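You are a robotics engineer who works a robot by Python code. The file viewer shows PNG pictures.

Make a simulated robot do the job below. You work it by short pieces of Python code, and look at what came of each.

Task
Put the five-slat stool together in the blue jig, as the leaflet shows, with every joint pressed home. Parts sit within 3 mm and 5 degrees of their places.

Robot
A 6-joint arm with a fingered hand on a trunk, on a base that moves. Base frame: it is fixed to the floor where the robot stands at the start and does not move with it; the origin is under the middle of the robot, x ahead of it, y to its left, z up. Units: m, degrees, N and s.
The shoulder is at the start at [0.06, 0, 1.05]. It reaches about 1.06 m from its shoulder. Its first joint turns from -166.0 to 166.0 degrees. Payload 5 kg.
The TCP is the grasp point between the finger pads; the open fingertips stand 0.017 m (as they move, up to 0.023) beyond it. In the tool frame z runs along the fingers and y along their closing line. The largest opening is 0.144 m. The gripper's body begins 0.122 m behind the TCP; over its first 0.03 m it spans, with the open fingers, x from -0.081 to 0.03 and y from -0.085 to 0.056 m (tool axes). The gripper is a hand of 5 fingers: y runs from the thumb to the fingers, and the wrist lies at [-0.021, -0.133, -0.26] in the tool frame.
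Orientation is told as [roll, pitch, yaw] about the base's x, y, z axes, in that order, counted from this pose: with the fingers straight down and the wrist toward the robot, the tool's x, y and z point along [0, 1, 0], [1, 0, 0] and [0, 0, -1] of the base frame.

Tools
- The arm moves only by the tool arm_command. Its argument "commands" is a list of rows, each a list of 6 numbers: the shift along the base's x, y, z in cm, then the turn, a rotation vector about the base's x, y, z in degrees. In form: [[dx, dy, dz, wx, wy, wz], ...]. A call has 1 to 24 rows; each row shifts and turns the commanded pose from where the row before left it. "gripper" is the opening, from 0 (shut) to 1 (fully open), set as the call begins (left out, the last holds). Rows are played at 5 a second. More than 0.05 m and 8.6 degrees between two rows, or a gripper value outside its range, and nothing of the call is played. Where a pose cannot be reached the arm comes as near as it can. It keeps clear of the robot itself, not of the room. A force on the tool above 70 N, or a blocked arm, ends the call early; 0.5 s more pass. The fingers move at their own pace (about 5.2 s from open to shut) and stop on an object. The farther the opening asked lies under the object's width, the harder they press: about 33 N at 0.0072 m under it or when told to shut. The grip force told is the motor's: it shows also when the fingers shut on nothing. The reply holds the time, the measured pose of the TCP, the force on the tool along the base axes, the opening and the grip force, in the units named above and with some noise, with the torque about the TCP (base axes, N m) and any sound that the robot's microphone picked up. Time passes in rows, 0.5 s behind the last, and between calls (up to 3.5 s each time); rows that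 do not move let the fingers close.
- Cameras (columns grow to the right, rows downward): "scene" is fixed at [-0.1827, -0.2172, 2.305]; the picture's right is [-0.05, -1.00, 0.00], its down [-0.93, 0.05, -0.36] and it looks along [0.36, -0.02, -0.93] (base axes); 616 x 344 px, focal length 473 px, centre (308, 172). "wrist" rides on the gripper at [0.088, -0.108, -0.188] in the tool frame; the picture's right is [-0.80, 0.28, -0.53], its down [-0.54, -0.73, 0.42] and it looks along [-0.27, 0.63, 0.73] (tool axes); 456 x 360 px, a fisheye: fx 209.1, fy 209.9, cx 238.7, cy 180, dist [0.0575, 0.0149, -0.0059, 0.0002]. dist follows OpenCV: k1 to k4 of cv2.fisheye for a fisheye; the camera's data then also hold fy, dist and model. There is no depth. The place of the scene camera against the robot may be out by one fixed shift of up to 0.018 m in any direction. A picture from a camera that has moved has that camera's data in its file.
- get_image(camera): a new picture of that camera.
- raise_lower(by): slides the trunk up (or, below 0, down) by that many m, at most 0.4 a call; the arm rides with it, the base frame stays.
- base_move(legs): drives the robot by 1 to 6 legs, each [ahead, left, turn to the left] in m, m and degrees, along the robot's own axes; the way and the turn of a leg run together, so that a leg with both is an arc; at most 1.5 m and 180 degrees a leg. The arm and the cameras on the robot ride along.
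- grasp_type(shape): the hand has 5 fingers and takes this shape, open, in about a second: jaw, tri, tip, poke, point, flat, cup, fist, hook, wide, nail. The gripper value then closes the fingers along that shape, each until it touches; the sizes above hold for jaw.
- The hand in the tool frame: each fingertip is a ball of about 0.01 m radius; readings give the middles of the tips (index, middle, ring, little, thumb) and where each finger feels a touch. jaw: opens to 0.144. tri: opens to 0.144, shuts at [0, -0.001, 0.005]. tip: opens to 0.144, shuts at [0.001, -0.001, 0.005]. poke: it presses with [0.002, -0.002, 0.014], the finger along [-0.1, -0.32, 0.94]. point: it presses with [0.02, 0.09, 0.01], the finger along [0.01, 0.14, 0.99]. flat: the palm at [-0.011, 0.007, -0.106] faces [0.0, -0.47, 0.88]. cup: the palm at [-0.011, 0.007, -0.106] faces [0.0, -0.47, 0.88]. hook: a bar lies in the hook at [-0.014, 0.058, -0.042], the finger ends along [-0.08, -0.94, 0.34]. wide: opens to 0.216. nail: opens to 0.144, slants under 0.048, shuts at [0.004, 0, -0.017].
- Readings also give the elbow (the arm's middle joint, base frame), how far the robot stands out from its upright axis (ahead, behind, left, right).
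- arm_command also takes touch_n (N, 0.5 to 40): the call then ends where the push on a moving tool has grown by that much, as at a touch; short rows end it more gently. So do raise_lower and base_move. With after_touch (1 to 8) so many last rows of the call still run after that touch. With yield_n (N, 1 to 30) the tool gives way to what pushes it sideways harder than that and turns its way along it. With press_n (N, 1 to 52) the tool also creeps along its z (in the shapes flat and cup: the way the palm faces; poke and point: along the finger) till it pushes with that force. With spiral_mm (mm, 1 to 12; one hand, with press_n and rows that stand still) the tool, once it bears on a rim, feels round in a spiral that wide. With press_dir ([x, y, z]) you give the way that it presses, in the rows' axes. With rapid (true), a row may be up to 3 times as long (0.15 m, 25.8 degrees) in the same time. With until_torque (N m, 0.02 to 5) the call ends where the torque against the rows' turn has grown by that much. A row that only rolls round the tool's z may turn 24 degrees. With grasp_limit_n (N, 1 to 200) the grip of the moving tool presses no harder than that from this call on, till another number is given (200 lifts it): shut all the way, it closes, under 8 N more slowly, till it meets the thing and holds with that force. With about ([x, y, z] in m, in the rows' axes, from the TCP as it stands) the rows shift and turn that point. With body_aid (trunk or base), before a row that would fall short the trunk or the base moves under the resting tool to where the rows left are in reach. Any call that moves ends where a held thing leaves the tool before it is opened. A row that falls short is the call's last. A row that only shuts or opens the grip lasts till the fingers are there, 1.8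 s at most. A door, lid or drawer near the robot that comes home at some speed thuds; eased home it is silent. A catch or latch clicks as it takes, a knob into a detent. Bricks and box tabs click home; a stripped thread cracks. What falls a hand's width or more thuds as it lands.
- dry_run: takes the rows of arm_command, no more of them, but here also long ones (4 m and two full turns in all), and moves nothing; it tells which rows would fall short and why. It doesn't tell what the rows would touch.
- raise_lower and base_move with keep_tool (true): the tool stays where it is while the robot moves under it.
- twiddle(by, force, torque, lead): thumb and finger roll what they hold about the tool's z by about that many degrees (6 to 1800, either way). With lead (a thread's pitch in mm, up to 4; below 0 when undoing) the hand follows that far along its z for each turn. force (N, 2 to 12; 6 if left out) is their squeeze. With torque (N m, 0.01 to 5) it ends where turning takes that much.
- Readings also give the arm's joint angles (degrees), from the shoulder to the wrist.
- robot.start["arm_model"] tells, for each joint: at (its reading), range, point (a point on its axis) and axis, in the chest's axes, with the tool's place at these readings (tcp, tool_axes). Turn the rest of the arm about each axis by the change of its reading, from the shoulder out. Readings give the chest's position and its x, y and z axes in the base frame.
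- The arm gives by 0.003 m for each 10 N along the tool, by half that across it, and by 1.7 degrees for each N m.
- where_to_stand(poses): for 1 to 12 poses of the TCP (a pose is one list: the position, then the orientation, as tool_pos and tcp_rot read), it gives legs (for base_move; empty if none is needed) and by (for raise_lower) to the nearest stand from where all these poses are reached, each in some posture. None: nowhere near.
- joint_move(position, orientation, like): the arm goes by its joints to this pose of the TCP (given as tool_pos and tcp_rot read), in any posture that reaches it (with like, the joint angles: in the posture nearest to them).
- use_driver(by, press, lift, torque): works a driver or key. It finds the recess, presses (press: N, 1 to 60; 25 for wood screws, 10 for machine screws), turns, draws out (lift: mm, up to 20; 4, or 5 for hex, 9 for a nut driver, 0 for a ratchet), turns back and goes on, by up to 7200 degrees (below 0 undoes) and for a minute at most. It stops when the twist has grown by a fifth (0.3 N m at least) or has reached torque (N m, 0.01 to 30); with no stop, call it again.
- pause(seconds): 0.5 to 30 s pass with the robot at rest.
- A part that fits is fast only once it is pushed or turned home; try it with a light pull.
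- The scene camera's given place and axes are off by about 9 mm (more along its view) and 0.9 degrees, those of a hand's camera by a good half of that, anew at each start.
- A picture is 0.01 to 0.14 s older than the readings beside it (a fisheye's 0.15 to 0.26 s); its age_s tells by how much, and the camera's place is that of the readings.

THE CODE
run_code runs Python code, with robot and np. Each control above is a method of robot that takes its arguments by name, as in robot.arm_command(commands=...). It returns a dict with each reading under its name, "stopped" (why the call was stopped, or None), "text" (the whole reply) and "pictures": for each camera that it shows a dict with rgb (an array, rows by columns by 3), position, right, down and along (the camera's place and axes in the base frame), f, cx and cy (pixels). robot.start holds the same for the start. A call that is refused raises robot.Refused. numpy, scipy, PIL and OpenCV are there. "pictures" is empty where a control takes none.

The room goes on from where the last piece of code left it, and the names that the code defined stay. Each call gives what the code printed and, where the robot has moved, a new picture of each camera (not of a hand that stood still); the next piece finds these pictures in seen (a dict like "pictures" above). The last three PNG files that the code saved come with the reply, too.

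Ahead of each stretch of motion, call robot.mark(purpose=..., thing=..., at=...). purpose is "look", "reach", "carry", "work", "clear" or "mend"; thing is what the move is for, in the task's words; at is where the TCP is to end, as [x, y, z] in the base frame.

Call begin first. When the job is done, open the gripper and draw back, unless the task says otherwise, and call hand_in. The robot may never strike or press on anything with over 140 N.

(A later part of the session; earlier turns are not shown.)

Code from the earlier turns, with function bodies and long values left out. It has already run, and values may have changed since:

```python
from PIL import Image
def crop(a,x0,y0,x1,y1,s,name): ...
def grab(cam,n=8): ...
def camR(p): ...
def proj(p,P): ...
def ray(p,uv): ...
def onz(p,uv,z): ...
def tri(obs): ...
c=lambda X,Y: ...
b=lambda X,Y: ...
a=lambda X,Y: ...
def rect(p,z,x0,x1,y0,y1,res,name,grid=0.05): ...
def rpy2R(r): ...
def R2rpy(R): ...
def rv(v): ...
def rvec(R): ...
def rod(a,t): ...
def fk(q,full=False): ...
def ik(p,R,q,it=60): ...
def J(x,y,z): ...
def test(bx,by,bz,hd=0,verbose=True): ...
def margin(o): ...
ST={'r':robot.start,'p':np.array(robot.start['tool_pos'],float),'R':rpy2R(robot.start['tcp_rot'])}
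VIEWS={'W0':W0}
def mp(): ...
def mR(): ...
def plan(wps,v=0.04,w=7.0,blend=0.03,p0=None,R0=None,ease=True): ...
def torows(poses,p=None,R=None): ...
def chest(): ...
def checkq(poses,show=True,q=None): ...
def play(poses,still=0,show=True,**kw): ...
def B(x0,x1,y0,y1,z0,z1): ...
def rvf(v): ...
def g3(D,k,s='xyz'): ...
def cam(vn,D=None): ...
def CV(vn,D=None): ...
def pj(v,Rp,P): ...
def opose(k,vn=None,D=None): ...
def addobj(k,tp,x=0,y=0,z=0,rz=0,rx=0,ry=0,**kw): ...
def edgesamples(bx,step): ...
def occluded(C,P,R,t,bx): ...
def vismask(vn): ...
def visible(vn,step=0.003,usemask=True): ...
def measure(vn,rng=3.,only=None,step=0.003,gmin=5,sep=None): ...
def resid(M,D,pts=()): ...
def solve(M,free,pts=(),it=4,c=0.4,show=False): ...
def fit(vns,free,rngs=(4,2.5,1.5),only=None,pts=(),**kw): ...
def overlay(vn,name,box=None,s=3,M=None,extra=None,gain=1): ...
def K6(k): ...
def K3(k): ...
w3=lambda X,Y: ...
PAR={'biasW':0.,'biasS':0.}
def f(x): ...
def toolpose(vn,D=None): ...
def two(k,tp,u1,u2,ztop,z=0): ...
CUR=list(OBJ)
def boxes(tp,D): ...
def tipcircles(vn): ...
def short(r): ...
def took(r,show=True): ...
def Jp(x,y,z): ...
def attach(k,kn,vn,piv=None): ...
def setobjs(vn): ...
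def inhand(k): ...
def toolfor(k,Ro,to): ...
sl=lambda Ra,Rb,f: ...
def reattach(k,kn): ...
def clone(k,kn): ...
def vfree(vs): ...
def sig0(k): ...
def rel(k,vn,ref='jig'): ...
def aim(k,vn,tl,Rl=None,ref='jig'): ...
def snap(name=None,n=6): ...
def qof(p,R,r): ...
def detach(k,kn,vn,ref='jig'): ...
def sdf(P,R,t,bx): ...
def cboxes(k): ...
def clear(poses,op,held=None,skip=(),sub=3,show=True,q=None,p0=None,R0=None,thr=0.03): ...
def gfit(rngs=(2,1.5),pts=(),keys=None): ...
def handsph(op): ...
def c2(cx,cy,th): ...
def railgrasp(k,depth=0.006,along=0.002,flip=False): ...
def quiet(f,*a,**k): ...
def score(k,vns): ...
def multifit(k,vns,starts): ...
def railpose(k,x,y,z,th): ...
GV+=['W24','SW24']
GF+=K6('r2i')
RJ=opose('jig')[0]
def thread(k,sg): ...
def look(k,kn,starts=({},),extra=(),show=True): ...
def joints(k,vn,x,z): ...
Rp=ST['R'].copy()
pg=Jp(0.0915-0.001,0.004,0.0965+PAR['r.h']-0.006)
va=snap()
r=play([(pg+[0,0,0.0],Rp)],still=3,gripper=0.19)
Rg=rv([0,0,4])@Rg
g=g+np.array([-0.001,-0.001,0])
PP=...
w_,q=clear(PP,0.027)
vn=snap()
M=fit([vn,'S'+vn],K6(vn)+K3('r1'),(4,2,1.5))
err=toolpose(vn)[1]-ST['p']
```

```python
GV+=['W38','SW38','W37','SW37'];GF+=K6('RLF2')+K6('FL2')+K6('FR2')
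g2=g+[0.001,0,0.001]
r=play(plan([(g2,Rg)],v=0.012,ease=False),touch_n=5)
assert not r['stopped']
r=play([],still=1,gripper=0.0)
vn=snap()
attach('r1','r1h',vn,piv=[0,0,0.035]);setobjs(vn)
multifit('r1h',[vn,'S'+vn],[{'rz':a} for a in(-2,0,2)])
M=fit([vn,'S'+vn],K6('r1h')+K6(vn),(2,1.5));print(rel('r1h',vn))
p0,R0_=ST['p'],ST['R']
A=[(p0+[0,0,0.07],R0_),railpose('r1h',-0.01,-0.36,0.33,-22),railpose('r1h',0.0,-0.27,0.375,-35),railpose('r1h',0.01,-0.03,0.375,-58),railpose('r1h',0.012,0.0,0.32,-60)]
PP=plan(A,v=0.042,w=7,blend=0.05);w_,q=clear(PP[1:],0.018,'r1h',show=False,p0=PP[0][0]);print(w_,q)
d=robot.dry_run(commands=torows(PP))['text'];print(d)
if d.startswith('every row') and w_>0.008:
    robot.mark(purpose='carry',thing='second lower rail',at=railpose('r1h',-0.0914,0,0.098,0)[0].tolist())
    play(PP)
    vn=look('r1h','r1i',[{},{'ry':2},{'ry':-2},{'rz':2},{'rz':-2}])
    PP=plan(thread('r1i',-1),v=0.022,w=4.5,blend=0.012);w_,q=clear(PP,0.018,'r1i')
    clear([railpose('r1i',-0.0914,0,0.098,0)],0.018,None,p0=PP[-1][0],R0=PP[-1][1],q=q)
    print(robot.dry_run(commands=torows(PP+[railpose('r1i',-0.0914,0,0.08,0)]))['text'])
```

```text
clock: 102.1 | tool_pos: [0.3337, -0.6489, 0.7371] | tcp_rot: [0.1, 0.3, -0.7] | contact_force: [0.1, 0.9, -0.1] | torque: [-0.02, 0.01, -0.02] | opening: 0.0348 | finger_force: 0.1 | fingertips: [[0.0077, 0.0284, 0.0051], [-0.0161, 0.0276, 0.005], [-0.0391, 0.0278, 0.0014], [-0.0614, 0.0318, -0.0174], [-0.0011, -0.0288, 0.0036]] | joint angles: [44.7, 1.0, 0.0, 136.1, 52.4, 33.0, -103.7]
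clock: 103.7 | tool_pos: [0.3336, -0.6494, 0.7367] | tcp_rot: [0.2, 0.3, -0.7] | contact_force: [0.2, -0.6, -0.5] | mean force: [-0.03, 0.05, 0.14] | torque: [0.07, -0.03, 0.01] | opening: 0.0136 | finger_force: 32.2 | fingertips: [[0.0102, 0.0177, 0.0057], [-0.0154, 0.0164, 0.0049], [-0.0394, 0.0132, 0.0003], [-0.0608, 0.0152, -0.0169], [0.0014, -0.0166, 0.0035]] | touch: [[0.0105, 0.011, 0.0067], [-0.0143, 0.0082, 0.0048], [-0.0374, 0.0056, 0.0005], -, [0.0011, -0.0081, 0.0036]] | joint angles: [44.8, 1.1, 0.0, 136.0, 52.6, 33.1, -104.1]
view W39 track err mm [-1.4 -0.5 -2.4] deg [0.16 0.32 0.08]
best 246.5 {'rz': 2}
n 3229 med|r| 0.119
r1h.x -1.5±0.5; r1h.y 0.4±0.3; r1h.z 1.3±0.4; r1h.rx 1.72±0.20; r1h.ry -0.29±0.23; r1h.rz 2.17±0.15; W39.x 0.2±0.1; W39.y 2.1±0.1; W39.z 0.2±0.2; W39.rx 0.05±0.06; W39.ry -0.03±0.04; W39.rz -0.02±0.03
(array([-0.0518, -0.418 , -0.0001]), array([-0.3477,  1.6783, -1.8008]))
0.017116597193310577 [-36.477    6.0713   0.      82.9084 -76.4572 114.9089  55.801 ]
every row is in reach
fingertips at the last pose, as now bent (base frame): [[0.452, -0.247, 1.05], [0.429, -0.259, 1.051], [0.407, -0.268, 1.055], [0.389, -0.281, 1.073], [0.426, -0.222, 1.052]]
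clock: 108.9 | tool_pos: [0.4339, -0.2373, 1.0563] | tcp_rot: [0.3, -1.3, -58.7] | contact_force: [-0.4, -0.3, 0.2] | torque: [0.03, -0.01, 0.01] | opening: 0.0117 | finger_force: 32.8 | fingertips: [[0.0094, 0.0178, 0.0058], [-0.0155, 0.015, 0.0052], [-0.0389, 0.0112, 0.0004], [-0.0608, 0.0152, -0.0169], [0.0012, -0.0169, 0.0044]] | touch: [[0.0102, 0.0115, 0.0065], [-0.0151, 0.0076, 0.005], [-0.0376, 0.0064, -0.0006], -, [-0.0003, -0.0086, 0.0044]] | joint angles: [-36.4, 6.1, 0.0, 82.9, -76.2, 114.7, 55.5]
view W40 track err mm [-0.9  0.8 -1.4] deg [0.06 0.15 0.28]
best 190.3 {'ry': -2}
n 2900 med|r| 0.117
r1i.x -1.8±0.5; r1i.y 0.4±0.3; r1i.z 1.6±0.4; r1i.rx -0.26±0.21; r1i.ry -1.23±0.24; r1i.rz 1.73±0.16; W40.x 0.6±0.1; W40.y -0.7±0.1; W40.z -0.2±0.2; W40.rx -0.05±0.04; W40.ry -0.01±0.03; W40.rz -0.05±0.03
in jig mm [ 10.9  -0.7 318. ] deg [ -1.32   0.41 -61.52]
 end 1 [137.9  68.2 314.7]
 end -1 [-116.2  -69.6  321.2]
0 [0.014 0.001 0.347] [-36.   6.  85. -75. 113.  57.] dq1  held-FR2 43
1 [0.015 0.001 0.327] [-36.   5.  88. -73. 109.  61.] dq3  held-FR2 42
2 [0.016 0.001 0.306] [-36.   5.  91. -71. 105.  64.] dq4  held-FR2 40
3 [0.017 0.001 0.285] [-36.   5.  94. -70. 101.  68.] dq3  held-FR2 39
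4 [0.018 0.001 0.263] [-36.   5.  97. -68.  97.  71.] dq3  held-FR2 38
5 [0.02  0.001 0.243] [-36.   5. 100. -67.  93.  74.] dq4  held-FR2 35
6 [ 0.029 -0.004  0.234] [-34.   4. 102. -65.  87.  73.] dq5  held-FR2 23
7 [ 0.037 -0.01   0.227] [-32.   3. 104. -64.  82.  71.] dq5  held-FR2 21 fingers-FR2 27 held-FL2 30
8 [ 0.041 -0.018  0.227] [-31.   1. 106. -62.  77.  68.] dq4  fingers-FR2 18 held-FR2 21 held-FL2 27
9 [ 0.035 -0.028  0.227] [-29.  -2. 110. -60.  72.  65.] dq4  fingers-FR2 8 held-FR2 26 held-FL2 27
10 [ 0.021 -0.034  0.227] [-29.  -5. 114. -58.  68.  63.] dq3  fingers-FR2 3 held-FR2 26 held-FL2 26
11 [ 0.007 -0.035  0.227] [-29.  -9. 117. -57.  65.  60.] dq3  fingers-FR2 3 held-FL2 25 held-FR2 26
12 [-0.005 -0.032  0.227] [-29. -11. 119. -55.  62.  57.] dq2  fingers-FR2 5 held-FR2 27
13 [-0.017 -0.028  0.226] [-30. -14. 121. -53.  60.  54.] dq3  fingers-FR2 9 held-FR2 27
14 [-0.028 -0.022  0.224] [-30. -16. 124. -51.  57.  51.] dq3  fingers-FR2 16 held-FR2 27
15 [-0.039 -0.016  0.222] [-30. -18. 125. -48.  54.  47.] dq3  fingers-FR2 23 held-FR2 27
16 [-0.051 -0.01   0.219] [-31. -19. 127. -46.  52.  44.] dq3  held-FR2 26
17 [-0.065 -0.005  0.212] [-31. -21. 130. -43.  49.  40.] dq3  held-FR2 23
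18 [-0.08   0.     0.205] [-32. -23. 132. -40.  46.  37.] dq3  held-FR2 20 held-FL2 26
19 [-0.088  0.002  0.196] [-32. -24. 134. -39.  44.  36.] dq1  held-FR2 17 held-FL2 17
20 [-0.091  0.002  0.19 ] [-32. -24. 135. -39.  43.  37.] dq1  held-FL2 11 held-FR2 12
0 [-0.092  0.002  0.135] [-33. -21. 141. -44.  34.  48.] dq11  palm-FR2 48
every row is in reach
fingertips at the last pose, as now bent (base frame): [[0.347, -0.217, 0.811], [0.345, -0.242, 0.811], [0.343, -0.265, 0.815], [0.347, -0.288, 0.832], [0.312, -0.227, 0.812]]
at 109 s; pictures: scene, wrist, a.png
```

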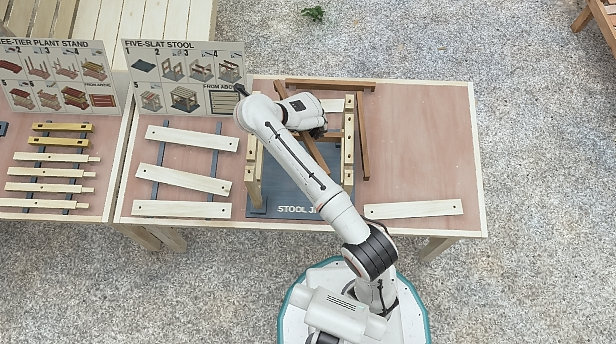

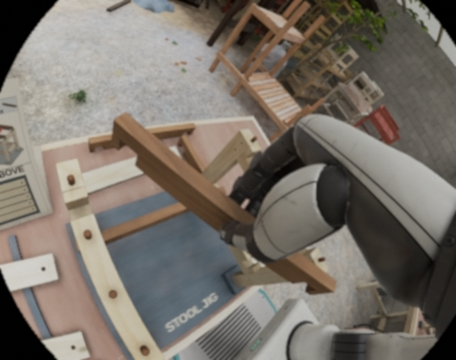

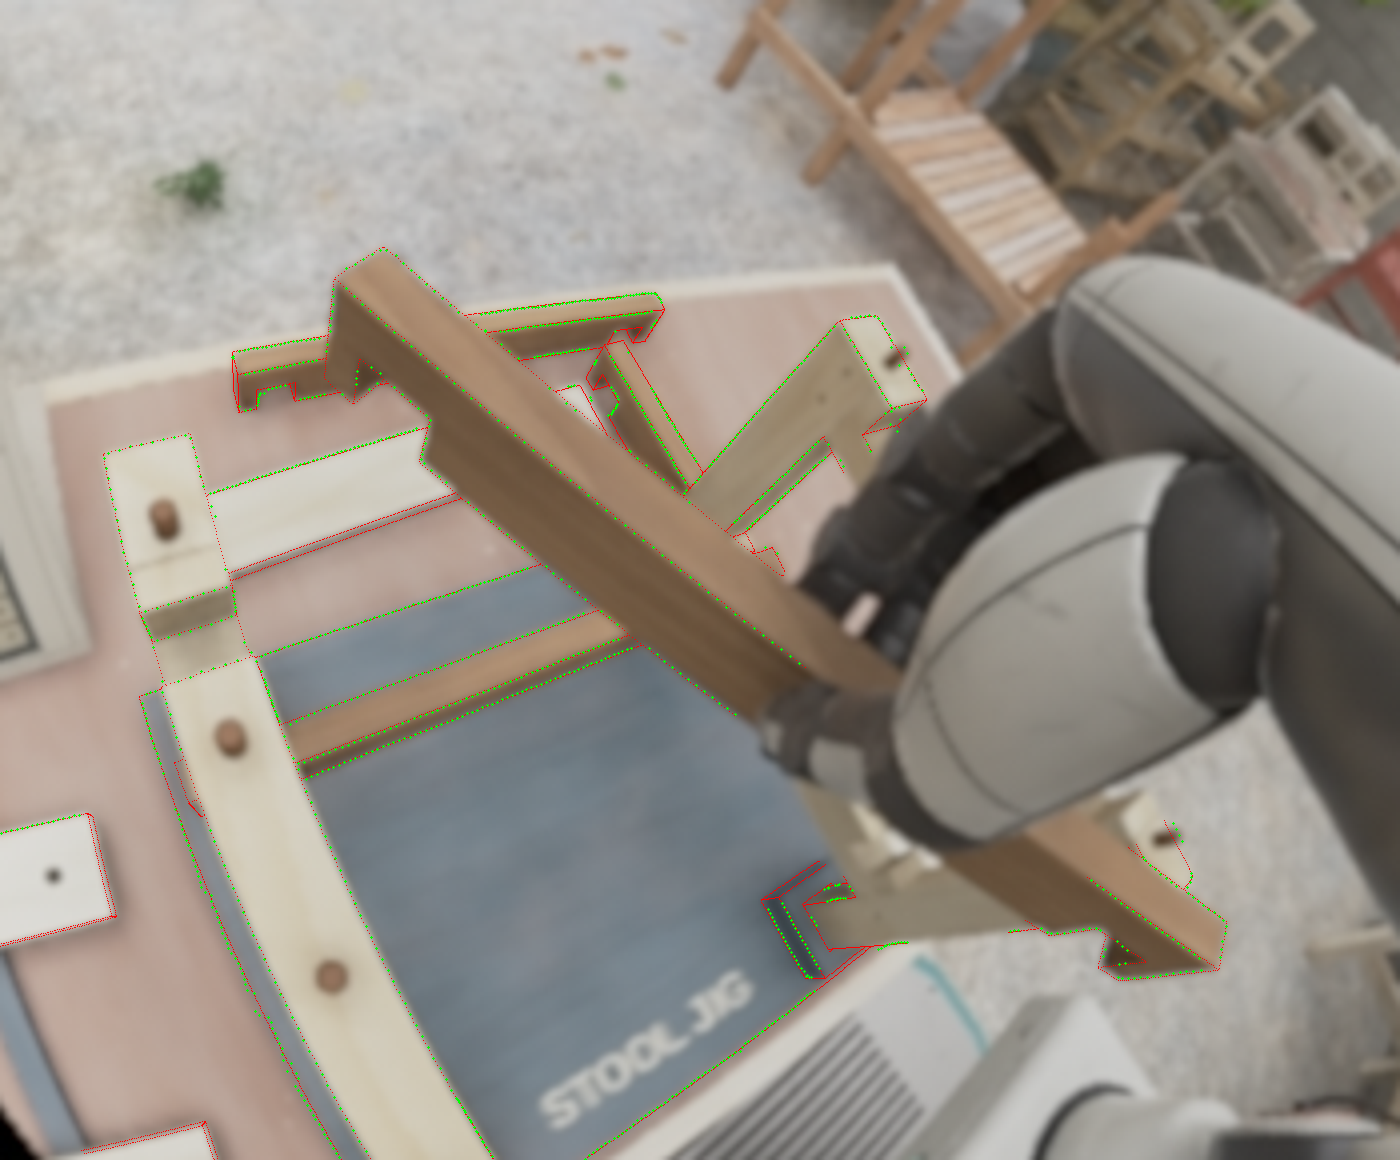

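```python
W=[(-0.018,0.0,0.205,-59),(-0.036,0.010,0.19,-51),(-0.041,0.022,0.19,-45),(-0.031,0.034,0.19,-40),(-0.012,0.038,0.19,-35),(-0.006,0.03,0.19,-26),(-0.038,0.014,0.184,-14),(-0.082,0.001,0.166,-1),(-0.0905,0,0.153,0)]
PP=plan([railpose('r1i',*w) for w in W],v=0.022,w=4.5,blend=0.012);w_,q=clear(PP,0.018,'r1i')
d=robot.dry_run(commands=torows(PP))['text'];print(d[:30])
if d.startswith('every row') and clear(PP[:-2],0.018,'r1i',show=False)[0]>0.017:
    play(PP)
    vn=look('r1i','r1j',[{},{'ry':2},{'ry':-2},{'rz':2},{'rz':-2}]);joints('r1j',vn,-0.0913,PAR['f.z2'])
```

```text
0 [0.011 0.001 0.347] [-36.   5.  85. -75. 113.  58.] dq2  held-FR2 43
1 [0.006 0.001 0.328] [-37.   4.  89. -74. 110.  61.] dq3  held-FL2 41
2 [0.    0.001 0.307] [-37.   3.  93. -72. 106.  65.] dq4  held-FL2 40
3 [-0.005  0.001  0.286] [-38.   2.  97. -70. 102.  69.] dq3  held-FL2 38
4 [-0.011  0.001  0.265] [-38.   1. 101. -69.  99.  72.] dq3  held-FL2 37
5 [-0.016  0.002  0.245] [-39.   1. 104. -68.  95.  75.] dq3  held-FL2 35
6 [-0.026  0.006  0.234] [-40.  -1. 108. -67.  92.  76.] dq3  held-FL2 23
7 [-0.035  0.012  0.227] [-41.  -3. 111. -66.  88.  76.] dq3  held-FL2 20
8 [-0.039  0.021  0.227] [-42.  -4. 112. -65.  85.  74.] dq2  held-FL2 21 held-FR2 28
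9 [-0.034  0.031  0.227] [-42.  -4. 112. -64.  82.  72.] dq3  held-FL2 25 held-FR2 28
10 [-0.021  0.038  0.227] [-40.  -3. 111. -62.  77.  69.] dq4  held-FL2 26 held-FR2 27
11 [-0.01   0.038  0.227] [-39.  -3. 111. -60.  72.  66.] dq4  held-FR2 25 held-FL2 27
12 [-0.008  0.034  0.227] [-37.  -5. 113. -58.  68.  62.] dq4  held-FR2 26
13 [-0.011  0.029  0.226] [-36.  -7. 115. -56.  64.  59.] dq4  held-FR2 25
14 [-0.023  0.024  0.224] [-35. -10. 119. -54.  60.  56.] dq3  held-FR2 25
15 [-0.034  0.018  0.221] [-34. -13. 122. -51.  56.  51.] dq4  held-FR2 26
16 [-0.049  0.013  0.216] [-34. -17. 125. -48.  53.  47.] dq4  held-FR2 25
17 [-0.064  0.008  0.21 ] [-33. -20. 129. -44.  49.  43.] dq4  held-FR2 23
18 [-0.078  0.004  0.204] [-32. -23. 132. -41.  46.  37.] dq5  held-FR2 21 held-FL2 25
19 [-0.087  0.002  0.196] [-32. -24. 134. -39.  44.  36.] dq2  held-FL2 17 held-FR2 17
20 [-0.091  0.002  0.19 ] [-32. -24. 135. -39.  43.  37.] dq1  held-FL2 11 held-FR2 12
every row is in reach
fingerti
clock: 113.6 | tool_pos: [0.3298, -0.2278, 0.8897] | tcp_rot: [1.4, -1.0, 2.8] | contact_force: [0.4, 0.2, -1.7] | torque: [0.0, -0.02, 0.02] | opening: 0.0123 | finger_force: 33.3 | fingertips: [[0.007, 0.018, 0.005], [-0.0155, 0.015, 0.0052], [-0.0386, 0.0132, 0.0], [-0.0608, 0.0152, -0.0169], [-0.0003, -0.0169, 0.0044]] | touch: [[0.0073, 0.0114, 0.0052], [-0.0149, 0.0085, 0.0053], [-0.0384, 0.0055, 0.0001], -, [-0.0012, -0.0097, 0.0042]] | joint angles: [-32.6, -24.0, 0.0, 135.2, -39.5, 43.7, 36.7]
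view W41 track err mm [-2.  -1.  -0.9] deg [-0.19  0.2  -0.07]
best 197.3 {'rz': 2}
n 3910 med|r| 0.136
r1j.x -3.9±1.3; r1j.y -0.0±0.4; r1j.z 1.4±0.6; r1j.rx -0.69±0.24; r1j.ry 0.78±0.34; r1j.rz -0.70±0.23; W41.x -0.1±0.1; W41.y 0.4±0.1; W41.z 0.0±0.1; W41.rx 0.11±0.02; W41.ry -0.28±0.02; W41.rz -0.00±0.02
in jig mm [-92.2  -2.4 152.3] deg [ 0.79 -0.69  0.62]
 end 1 [-93.8 142.1 154.3]
 end -1 [ -90.6 -146.9  150.3]
 joint FL2 [-2.9 -3.2 58.2]
 joint FR2 [ 0.8 -1.8 54.9]
at 114 s; pictures: scene, wrist, a.png
```

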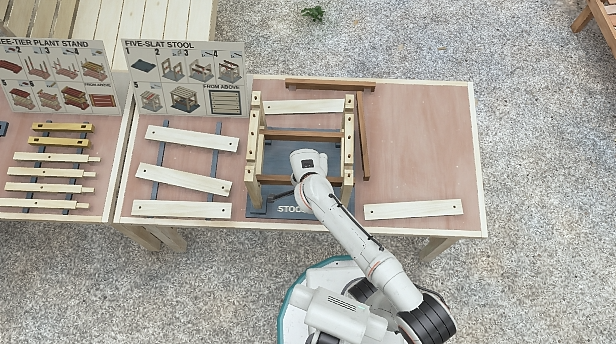

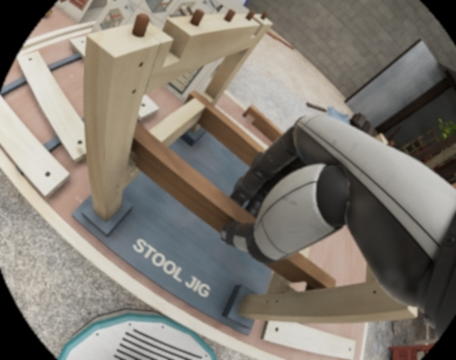

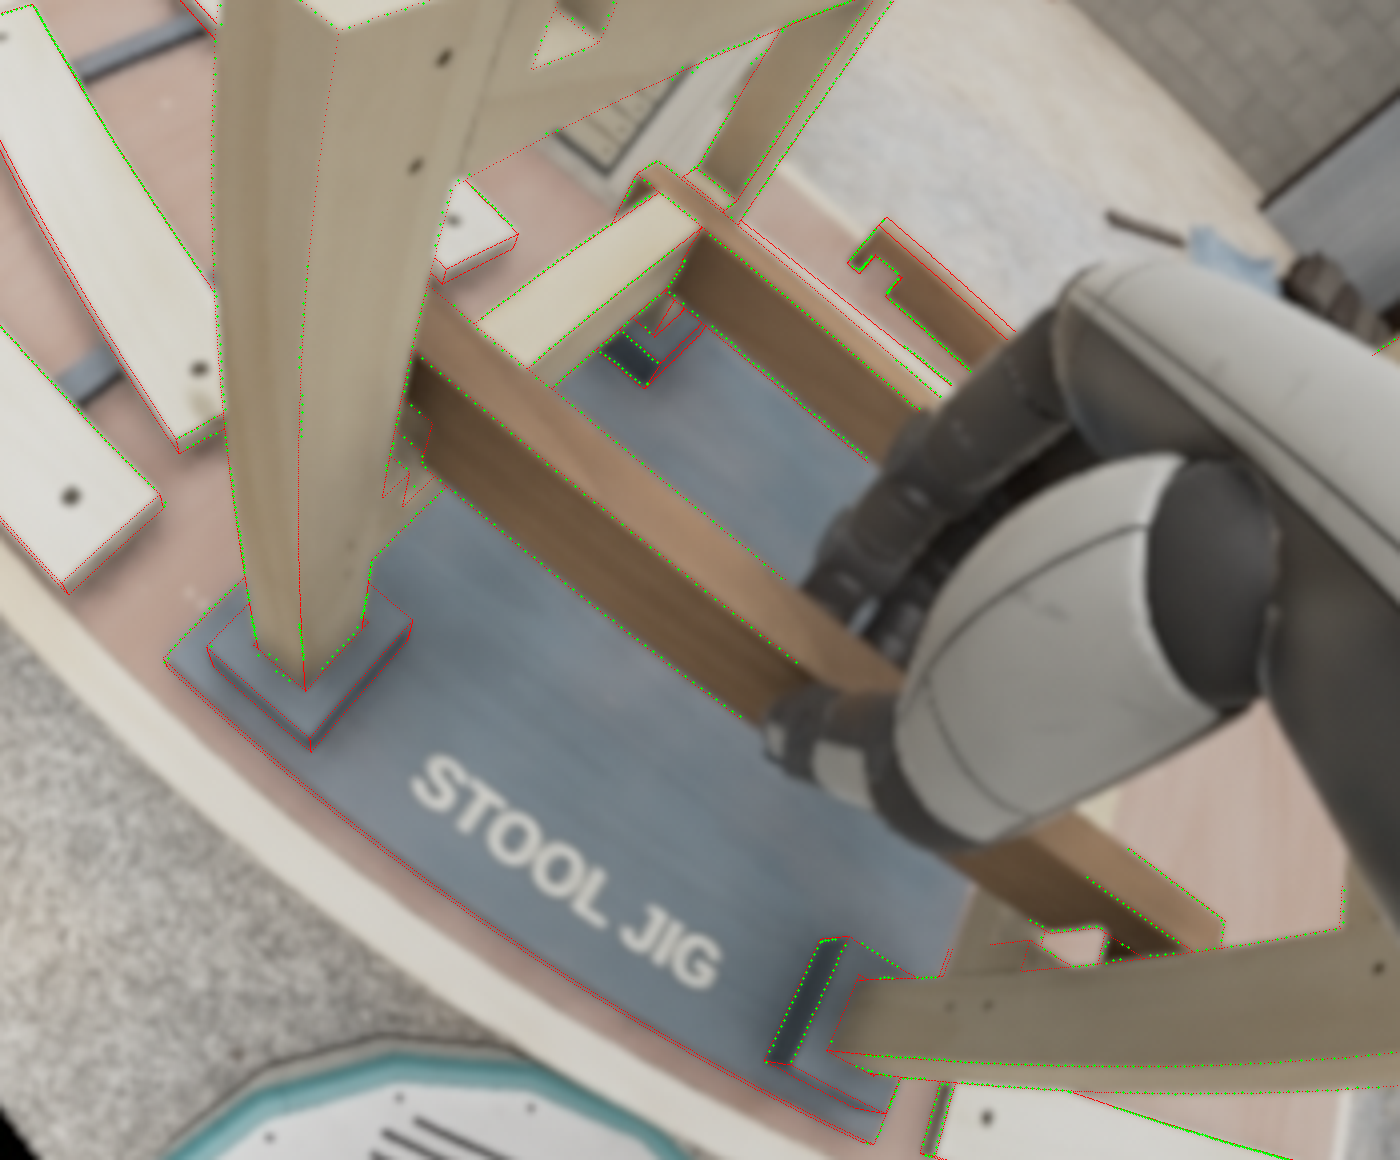

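```python
GV+=['W41','SW41'];GF+=K6('r1j')
p1,R1=aim('r1j','W41',[-0.0913,-0.0005,0.147])
pe,Re=aim('r1j','W41',[-0.0913,-0.0005,0.125])
r=play([(p1,R1)]+plan([(pe,Re)],v=0.006,ease=False,p0=p1,R0=R1),touch_n=5)
vn=look('r1j','r1k',[{},{'ry':2},{'ry':-2}]);joints('r1k',vn,-0.0913,PAR['f.z2'])
```

```text
clock: 115.7 | tool_pos: [0.3307, -0.2252, 0.8615] | tcp_rot: [1.0, -0.2, 2.0] | contact_force: [-0.6, -1.5, -1.1] | torque: [-0.07, -0.02, -0.13] | opening: 0.0119 | finger_force: 32.9 | fingertips: [[0.0093, 0.0165, 0.0064], [-0.0155, 0.015, 0.0052], [-0.0387, 0.0128, 0.0019], [-0.0608, 0.0152, -0.0169], [-0.0003, -0.0169, 0.0044]] | touch: [[0.0098, 0.011, 0.0051], [-0.0151, 0.0076, 0.0052], [-0.0379, 0.0056, 0.0008], -, [-0.001, -0.0103, 0.0041]] | joint angles: [-33.4, -20.9, 0.0, 136.6, -42.3, 41.0, 42.5]
view W42 track err mm [-2.1 -0.2 -1.8] deg [ 0.01  0.23 -0.16]
best 186.1 {'ry': -2}
n 3781 med|r| 0.148
r1k.x -5.5±2.2; r1k.y -0.1±0.4; r1k.z 2.1±0.8; r1k.rx 0.06±0.25; r1k.ry 0.27±0.42; r1k.rz -0.95±0.28; W42.x -0.3±0.1; W42.y 0.0±0.1; W42.z 1.2±0.1; W42.rx 0.02±0.02; W42.ry 0.00±0.02; W42.rz 0.03±0.02
in jig mm [-91.7  -1.5 124.6] deg [0.34 0.4  0.89]
 end 1 [-94.  143.1 125.5]
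 end -1 [ -89.5 -146.   123.8]
 joint FL2 [-2.7 -2.1 29.4]
 joint FR2 [ 2.4 -0.7 28.3]
at 116 s; pictures: scene, wrist, a.png
```

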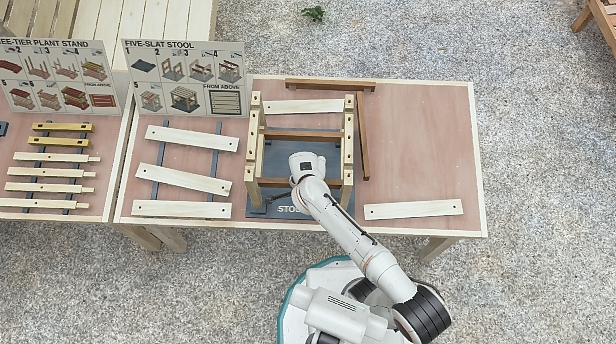

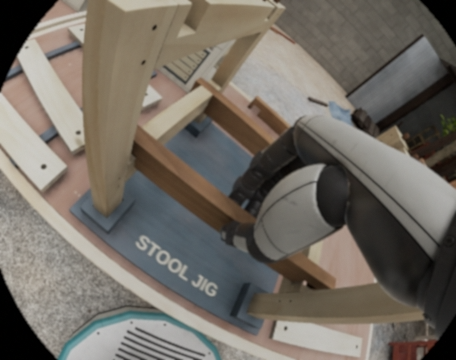

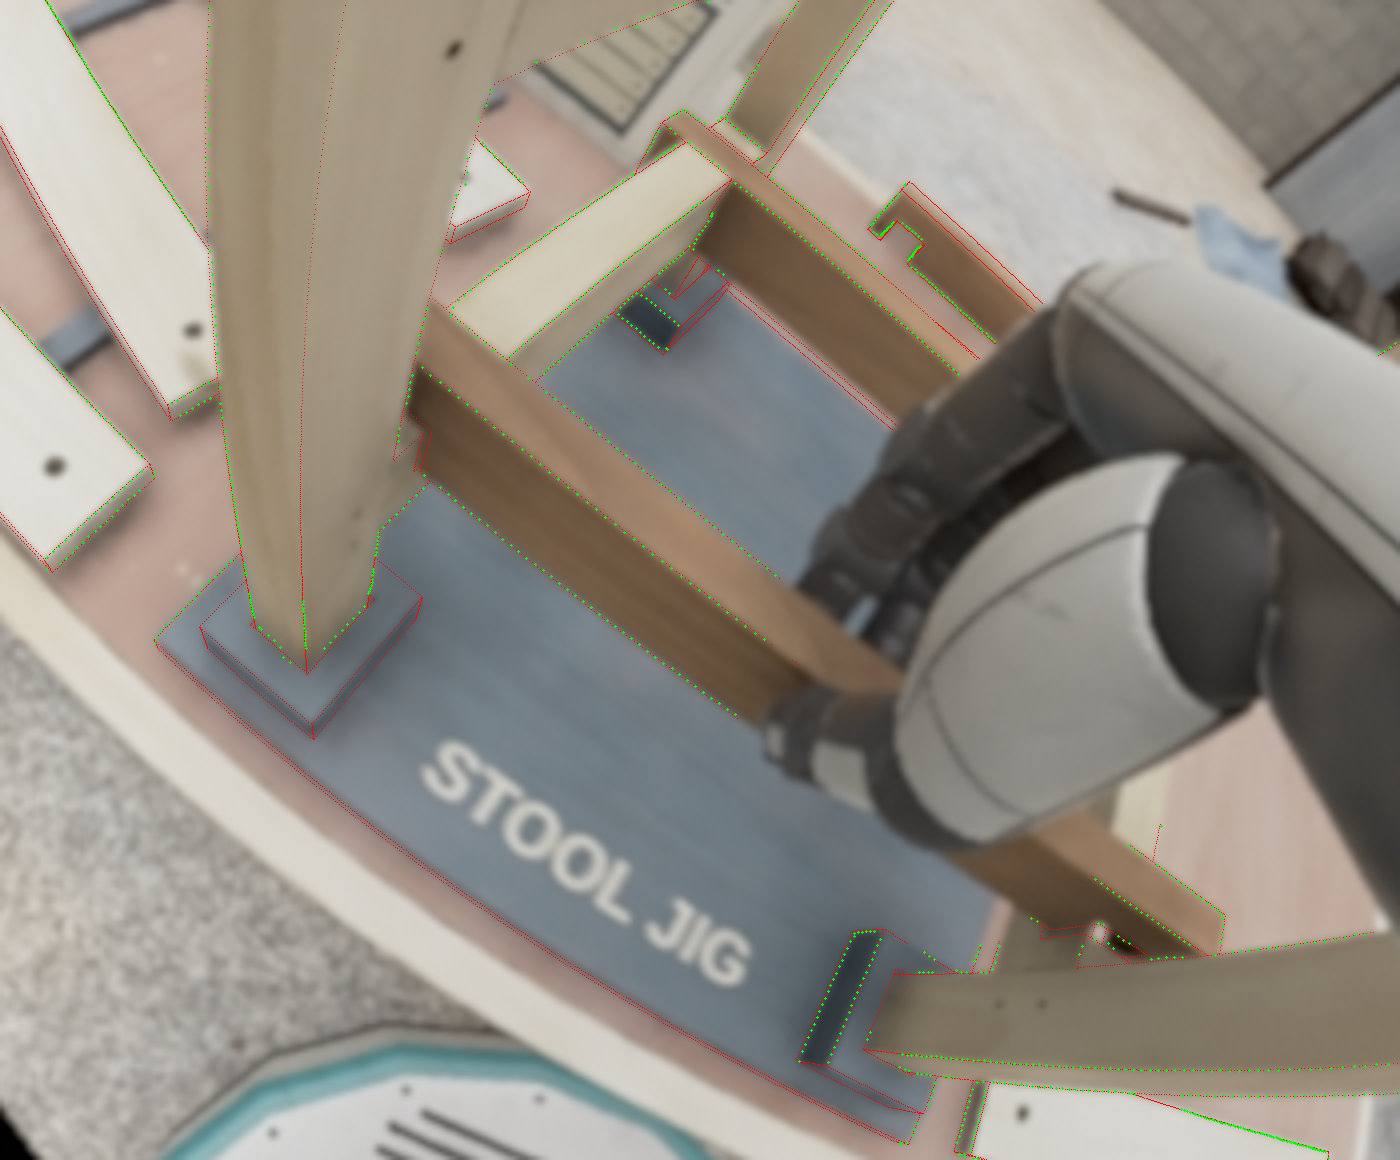

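```python
PAR['r1k.x']=-0.0042
M=fit(['W42','SW42'],K6('r1k')[1:],(2,1.5),only=['r1k']);joints('r1k','W42',-0.0913,PAR['f.z2'])
e,a=rel('r1k','W42');print(e,a)
p1=ST['p']+RJ@np.array([-0.0915-e[0],0,-0.002]);R1=rv([0,0,-a[2]-0.1])@ST['R']
r=play([(p1,R1)]+plan([(p1+[0,0,-0.028],R1)],v=0.004,ease=False,p0=p1,R0=R1),touch_n=6)
vn=look('r1k','r1l',[{},{'ry':2},{'ry':-2}]);joints('r1l',vn,-0.0913,PAR['f.z2'])
```

```text
n 281 med|r| 0.086
r1k.y -0.1±0.4; r1k.z 1.8±0.6; r1k.rx 0.08±0.25; r1k.ry 0.07±0.24; r1k.rz -0.83±0.17
 joint FL2 [-2.6 -0.9 29.1]
 joint FR2 [ 1.9  0.5 29.1]
[-0.0919 -0.0003  0.1249] [0.1357 0.4028 0.7595]
clock: 116.9 | tool_pos: [0.3328, -0.2254, 0.8569] | tcp_rot: [0.8, -0.1, 1.4] | contact_force: [0.6, 0.1, -1.0] | torque: [-0.04, 0.01, -0.16] | opening: 0.0122 | finger_force: 33.5 | fingertips: [[0.0093, 0.0165, 0.0064], [-0.0155, 0.015, 0.0052], [-0.0387, 0.0128, 0.0019], [-0.0608, 0.0152, -0.0169], [-0.0003, -0.0169, 0.0044]] | touch: [[0.0088, 0.011, 0.0053], [-0.0149, 0.0074, 0.0046], [-0.0377, 0.0048, 0.001], -, [-0.0015, -0.0098, 0.0043]] | joint angles: [-33.6, -20.3, 0.0, 136.8, -43.5, 40.7, 44.5] | stopped in row 4: the force on the tool changed by as much as was asked; the commanded pose now lies on the row's line, as far along as the tool got
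view W43 track err mm [-0.5 -0.1  0.2] deg [-0.03 -0.   -0.1 ]
best 180.1 {'ry': -2}
n 3695 med|r| 0.125
r1l.x -3.5±2.0; r1l.y -0.0±0.4; r1l.z 2.0±0.8; r1l.rx -0.16±0.25; r1l.ry -0.33±0.40; r1l.rz -0.06±0.26; W43.x -0.4±0.1; W43.y 0.0±0.1; W43.z -0.5±0.1; W43.rx 0.01±0.02; W43.ry -0.11±0.03; W43.rz 0.03±0.02
in jig mm [-90.5   0.3 118.6] deg [-0.32  0.15  0.14]
 end 1 [-90.8 144.9 117.8]
 end -1 [ -90.1 -144.2  119.4]
 joint FL2 [ 0.3 -0.1 21.6]
 joint FR2 [ 1.7  1.3 24. ]
at 117 s; pictures: scene, wrist, a.png
```

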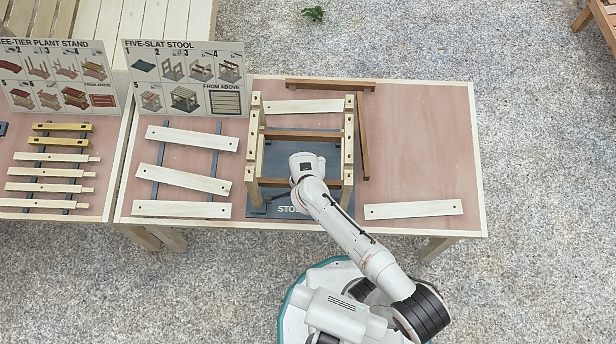

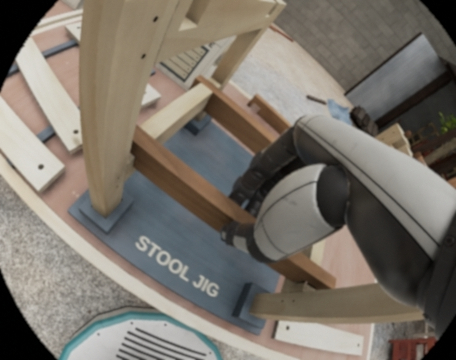

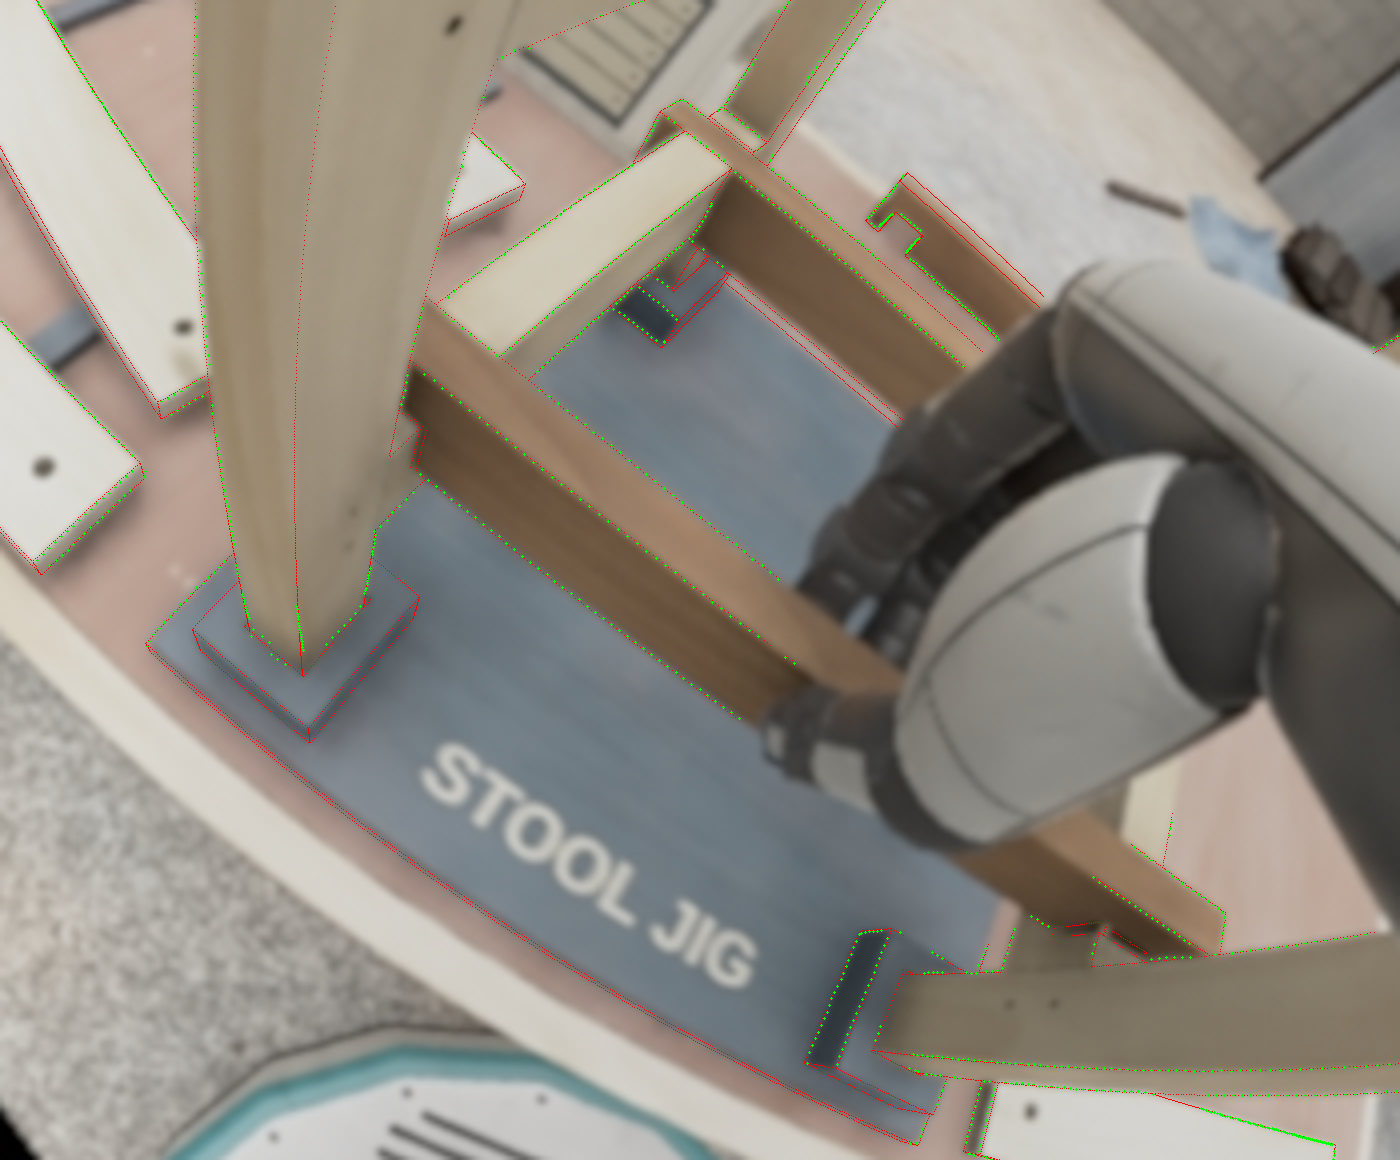

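```python
clone('FL2','FL3');clone('FR2','FR3');setobjs('W43')
M=fit(['W43','SW43'],K6('r1l')+K6('W43')+K3('FL3')+K3('FR3')+['FL3.rx','FR3.rx'],(2,1.5));joints('r1l','W43',-0.0913,PAR['f.z2'])
p1=ST['p']+RJ@np.array([-0.0011,-0.0004,0]);R1=rv([0,0,-0.15])@ST['R']
r=play([(p1,R1),(p1+[0,0,-0.0015],R1),(p1+[0,0,-0.003],R1)],still=2)
vn=look('r1l','r1m',[{},{'ry':2},{'ry':-2}]);joints('r1m',vn,-0.0913,PAR['f.z2'])
```

```text
n 3693 med|r| 0.116
r1l.x -3.0±1.9; r1l.y -0.2±0.4; r1l.z 1.6±0.8; r1l.rx -0.22±0.25; r1l.ry -0.35±0.39; r1l.rz -0.05±0.26; W43.x -0.2±0.1; W43.y -0.1±0.2; W43.z -0.4±0.1; W43.rx 0.04±0.03; W43.ry -0.05±0.04; W43.rz 0.04±0.02; FL3.x 0.9±0.2; FL3.y 145.3±0.2; FL3.rz -0.00±0.04; FR3.x -0.4±0.2; FR3.y -144.5±0.9; FR3.rz 0.05±0.12; FL3.rx 0.13±0.06; FR3.rx 0.15±0.20
 joint FL3 [-0.3  0.4 22.2]
 joint FR3 [ 1.6  1.2 24.4]
clock: 118.0 | tool_pos: [0.3317, -0.2263, 0.8562] | tcp_rot: [0.8, -0.3, 1.3] | contact_force: [2.0, -2.7, 3.4] | mean force: [1.86, -1.85, 3.34] | torque: [-0.06, -0.02, -0.06] | opening: 0.0121 | finger_force: 33.1 | fingertips: [[0.0093, 0.0165, 0.0064], [-0.0155, 0.015, 0.0052], [-0.0387, 0.0128, 0.0019], [-0.0608, 0.0152, -0.0169], [-0.0003, -0.0169, 0.0044]] | touch: [[0.0099, 0.0117, 0.0059], [-0.0151, 0.0082, 0.0048], [-0.0385, 0.0058, 0.0014], -, [-0.0006, -0.0097, 0.0037]] | joint angles: [-33.8, -20.4, 0.0, 137.1, -43.9, 40.5, 45.2]
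view W44 track err mm [ 0.1 -0.4  1.7] deg [-0.03 -0.16  0.01]
best 180.6 {}
n 3721 med|r| 0.126
r1m.x -3.4±2.1; r1m.y -0.1±0.4; r1m.z 1.7±0.8; r1m.rx -0.28±0.24; r1m.ry 0.02±0.41; r1m.rz 0.03±0.27; W44.x -0.6±0.1; W44.y 0.2±0.1; W44.z -0.1±0.1; W44.rx 0.18±0.02; W44.ry -0.06±0.02; W44.rz 0.08±0.02
in jig mm [-90.9   0.1 117.8] deg [-0.1  -0.26  0.11]
 end 1 [-91.2 144.6 117.6]
 end -1 [ -90.6 -144.5  118.1]
 joint FL3 [-0.8 -0.3 21.5]
 joint FR3 [ 0.9  0.5 22.7]
at 118 s; pictures: scene, wrist, a.png
```

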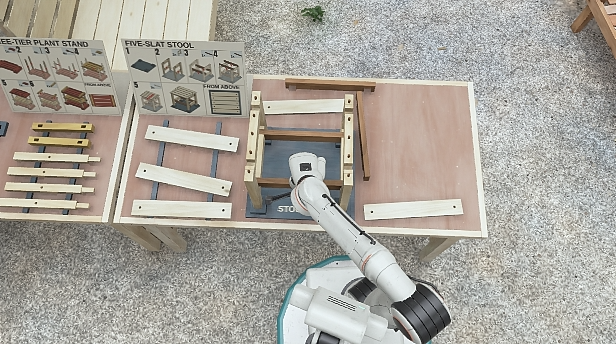

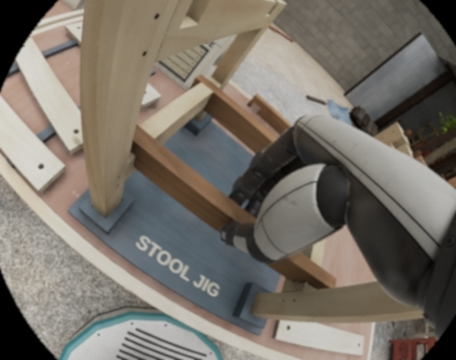

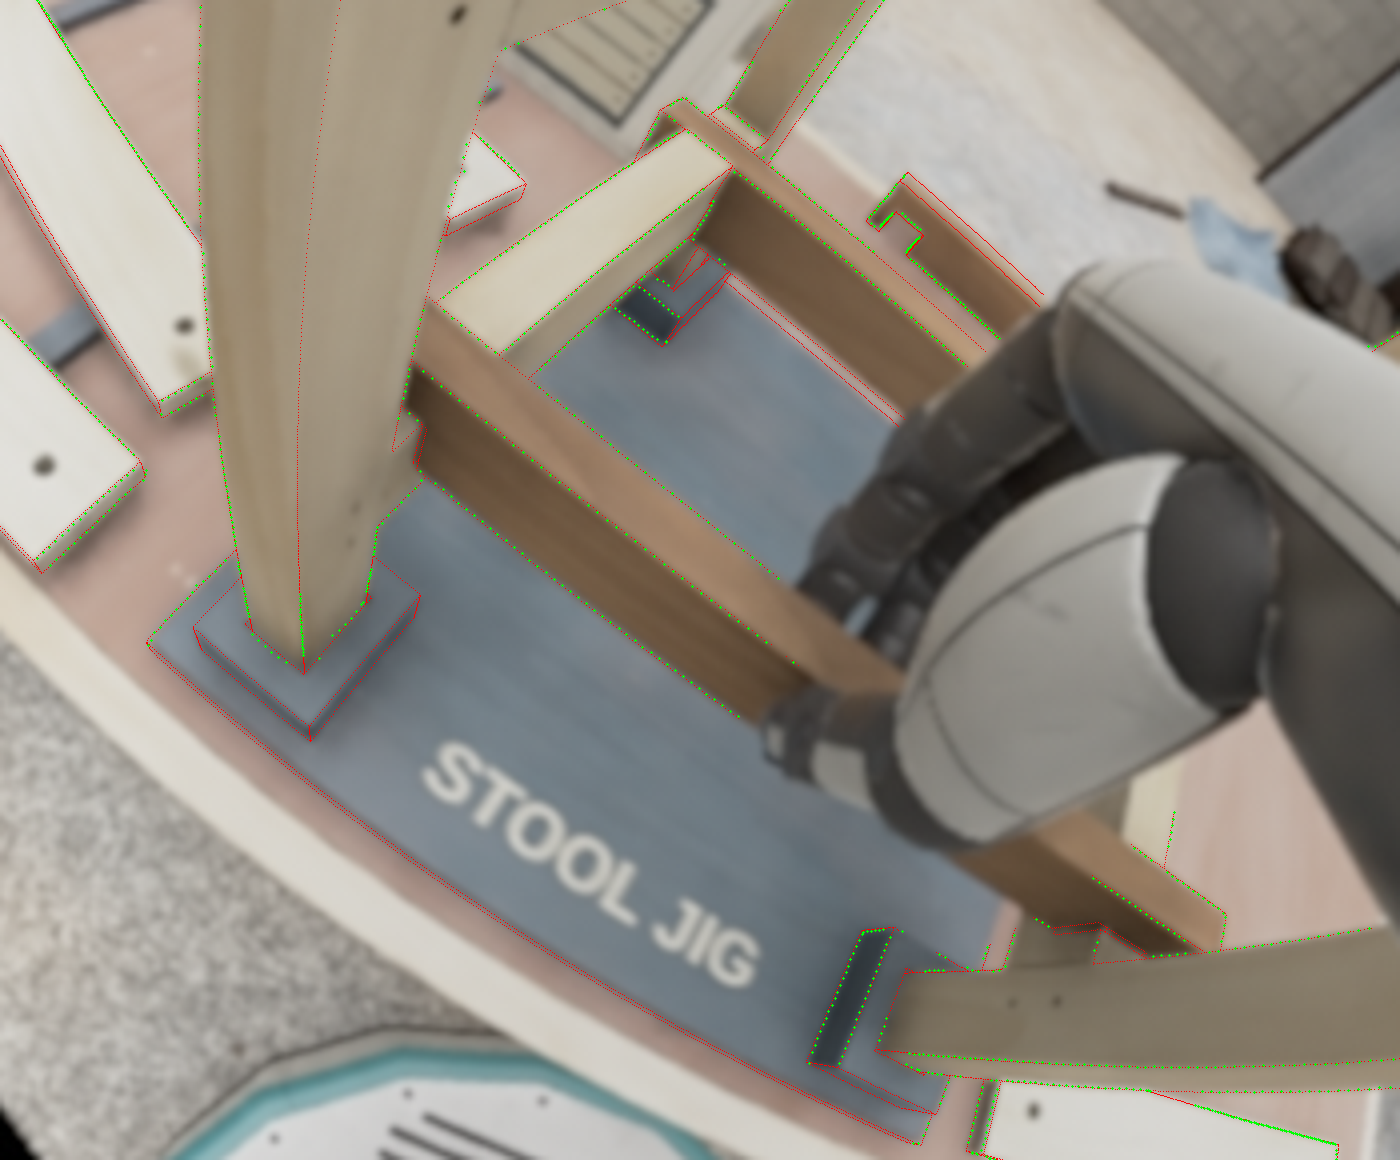

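```python
for k,v in(('r1j','W41'),('r1k','W42'),('r1l','W43'),('r1m','W44')):
    M=fit([v,'S'+v],K6(k),(2,1.5),only=[k],step=0.0015,gmin=3,sep=2.2);print(rel(k,v))
def multi(vs,box,s,name,gain=1.4,cols=2,ov=True):
    ims=[]
    for v in vs:
        if ov: overlay(v,'/tmp/t.png',box,s,gain=gain)
        else: crop(255*(np.clip(VIEWS[v]['rgb'],0,255)/255)**(1/gain),*box,s,'/tmp/t.png')
        ims.append(np.array(Image.open('/tmp/t.png')))
    Image.fromarray(np.vstack([np.hstack(ims[i:i+cols]) for i in range(0,len(ims),cols)])).save(name)
multi(['W40','W41','W42','W44'],(118,135,163,180),14,'a.png')
multi(['W40','W41','W42','W44'],(280,255,345,300),11,'b.png')
multi(['SW41','SW44'],(245,160,360,200),12,'c.png',cols=1,gain=1)
```

```text
n 605 med|r| 0.093
r1j.x -4.1±1.4; r1j.y -0.0±0.4; r1j.z 1.5±0.7; r1j.rx -0.70±0.24; r1j.ry 0.85±0.35; r1j.rz -0.74±0.23
(array([-0.0922, -0.0026,  0.1522]), array([ 0.8552, -0.681 ,  0.6632]))
n 575 med|r| 0.084
r1k.x -4.8±2.1; r1k.y -0.1±0.4; r1k.z 2.0±0.8; r1k.rx 0.06±0.25; r1k.ry 0.16±0.42; r1k.rz -0.89±0.28
(array([-0.0918, -0.0009,  0.1247]), array([0.2319, 0.3892, 0.8215]))
n 573 med|r| 0.079
r1l.x -3.1±2.2; r1l.y -0.2±0.4; r1l.z 1.7±0.8; r1l.rx -0.20±0.25; r1l.ry -0.32±0.43; r1l.rz -0.07±0.28
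(array([-0.0905,  0.0006,  0.119 ]), array([-0.2841,  0.1698,  0.1655]))
n 564 med|r| 0.087
r1m.x -4.0±2.1; r1m.y -0.0±0.4; r1m.z 1.8±0.8; r1m.rx -0.24±0.24; r1m.ry 0.08±0.41; r1m.rz -0.00±0.27
(array([-0.0908, -0.0004,  0.1177]), array([-0.0449, -0.2154,  0.1403]))
at 118 s; pictures: b.png, t.png, c.png
```

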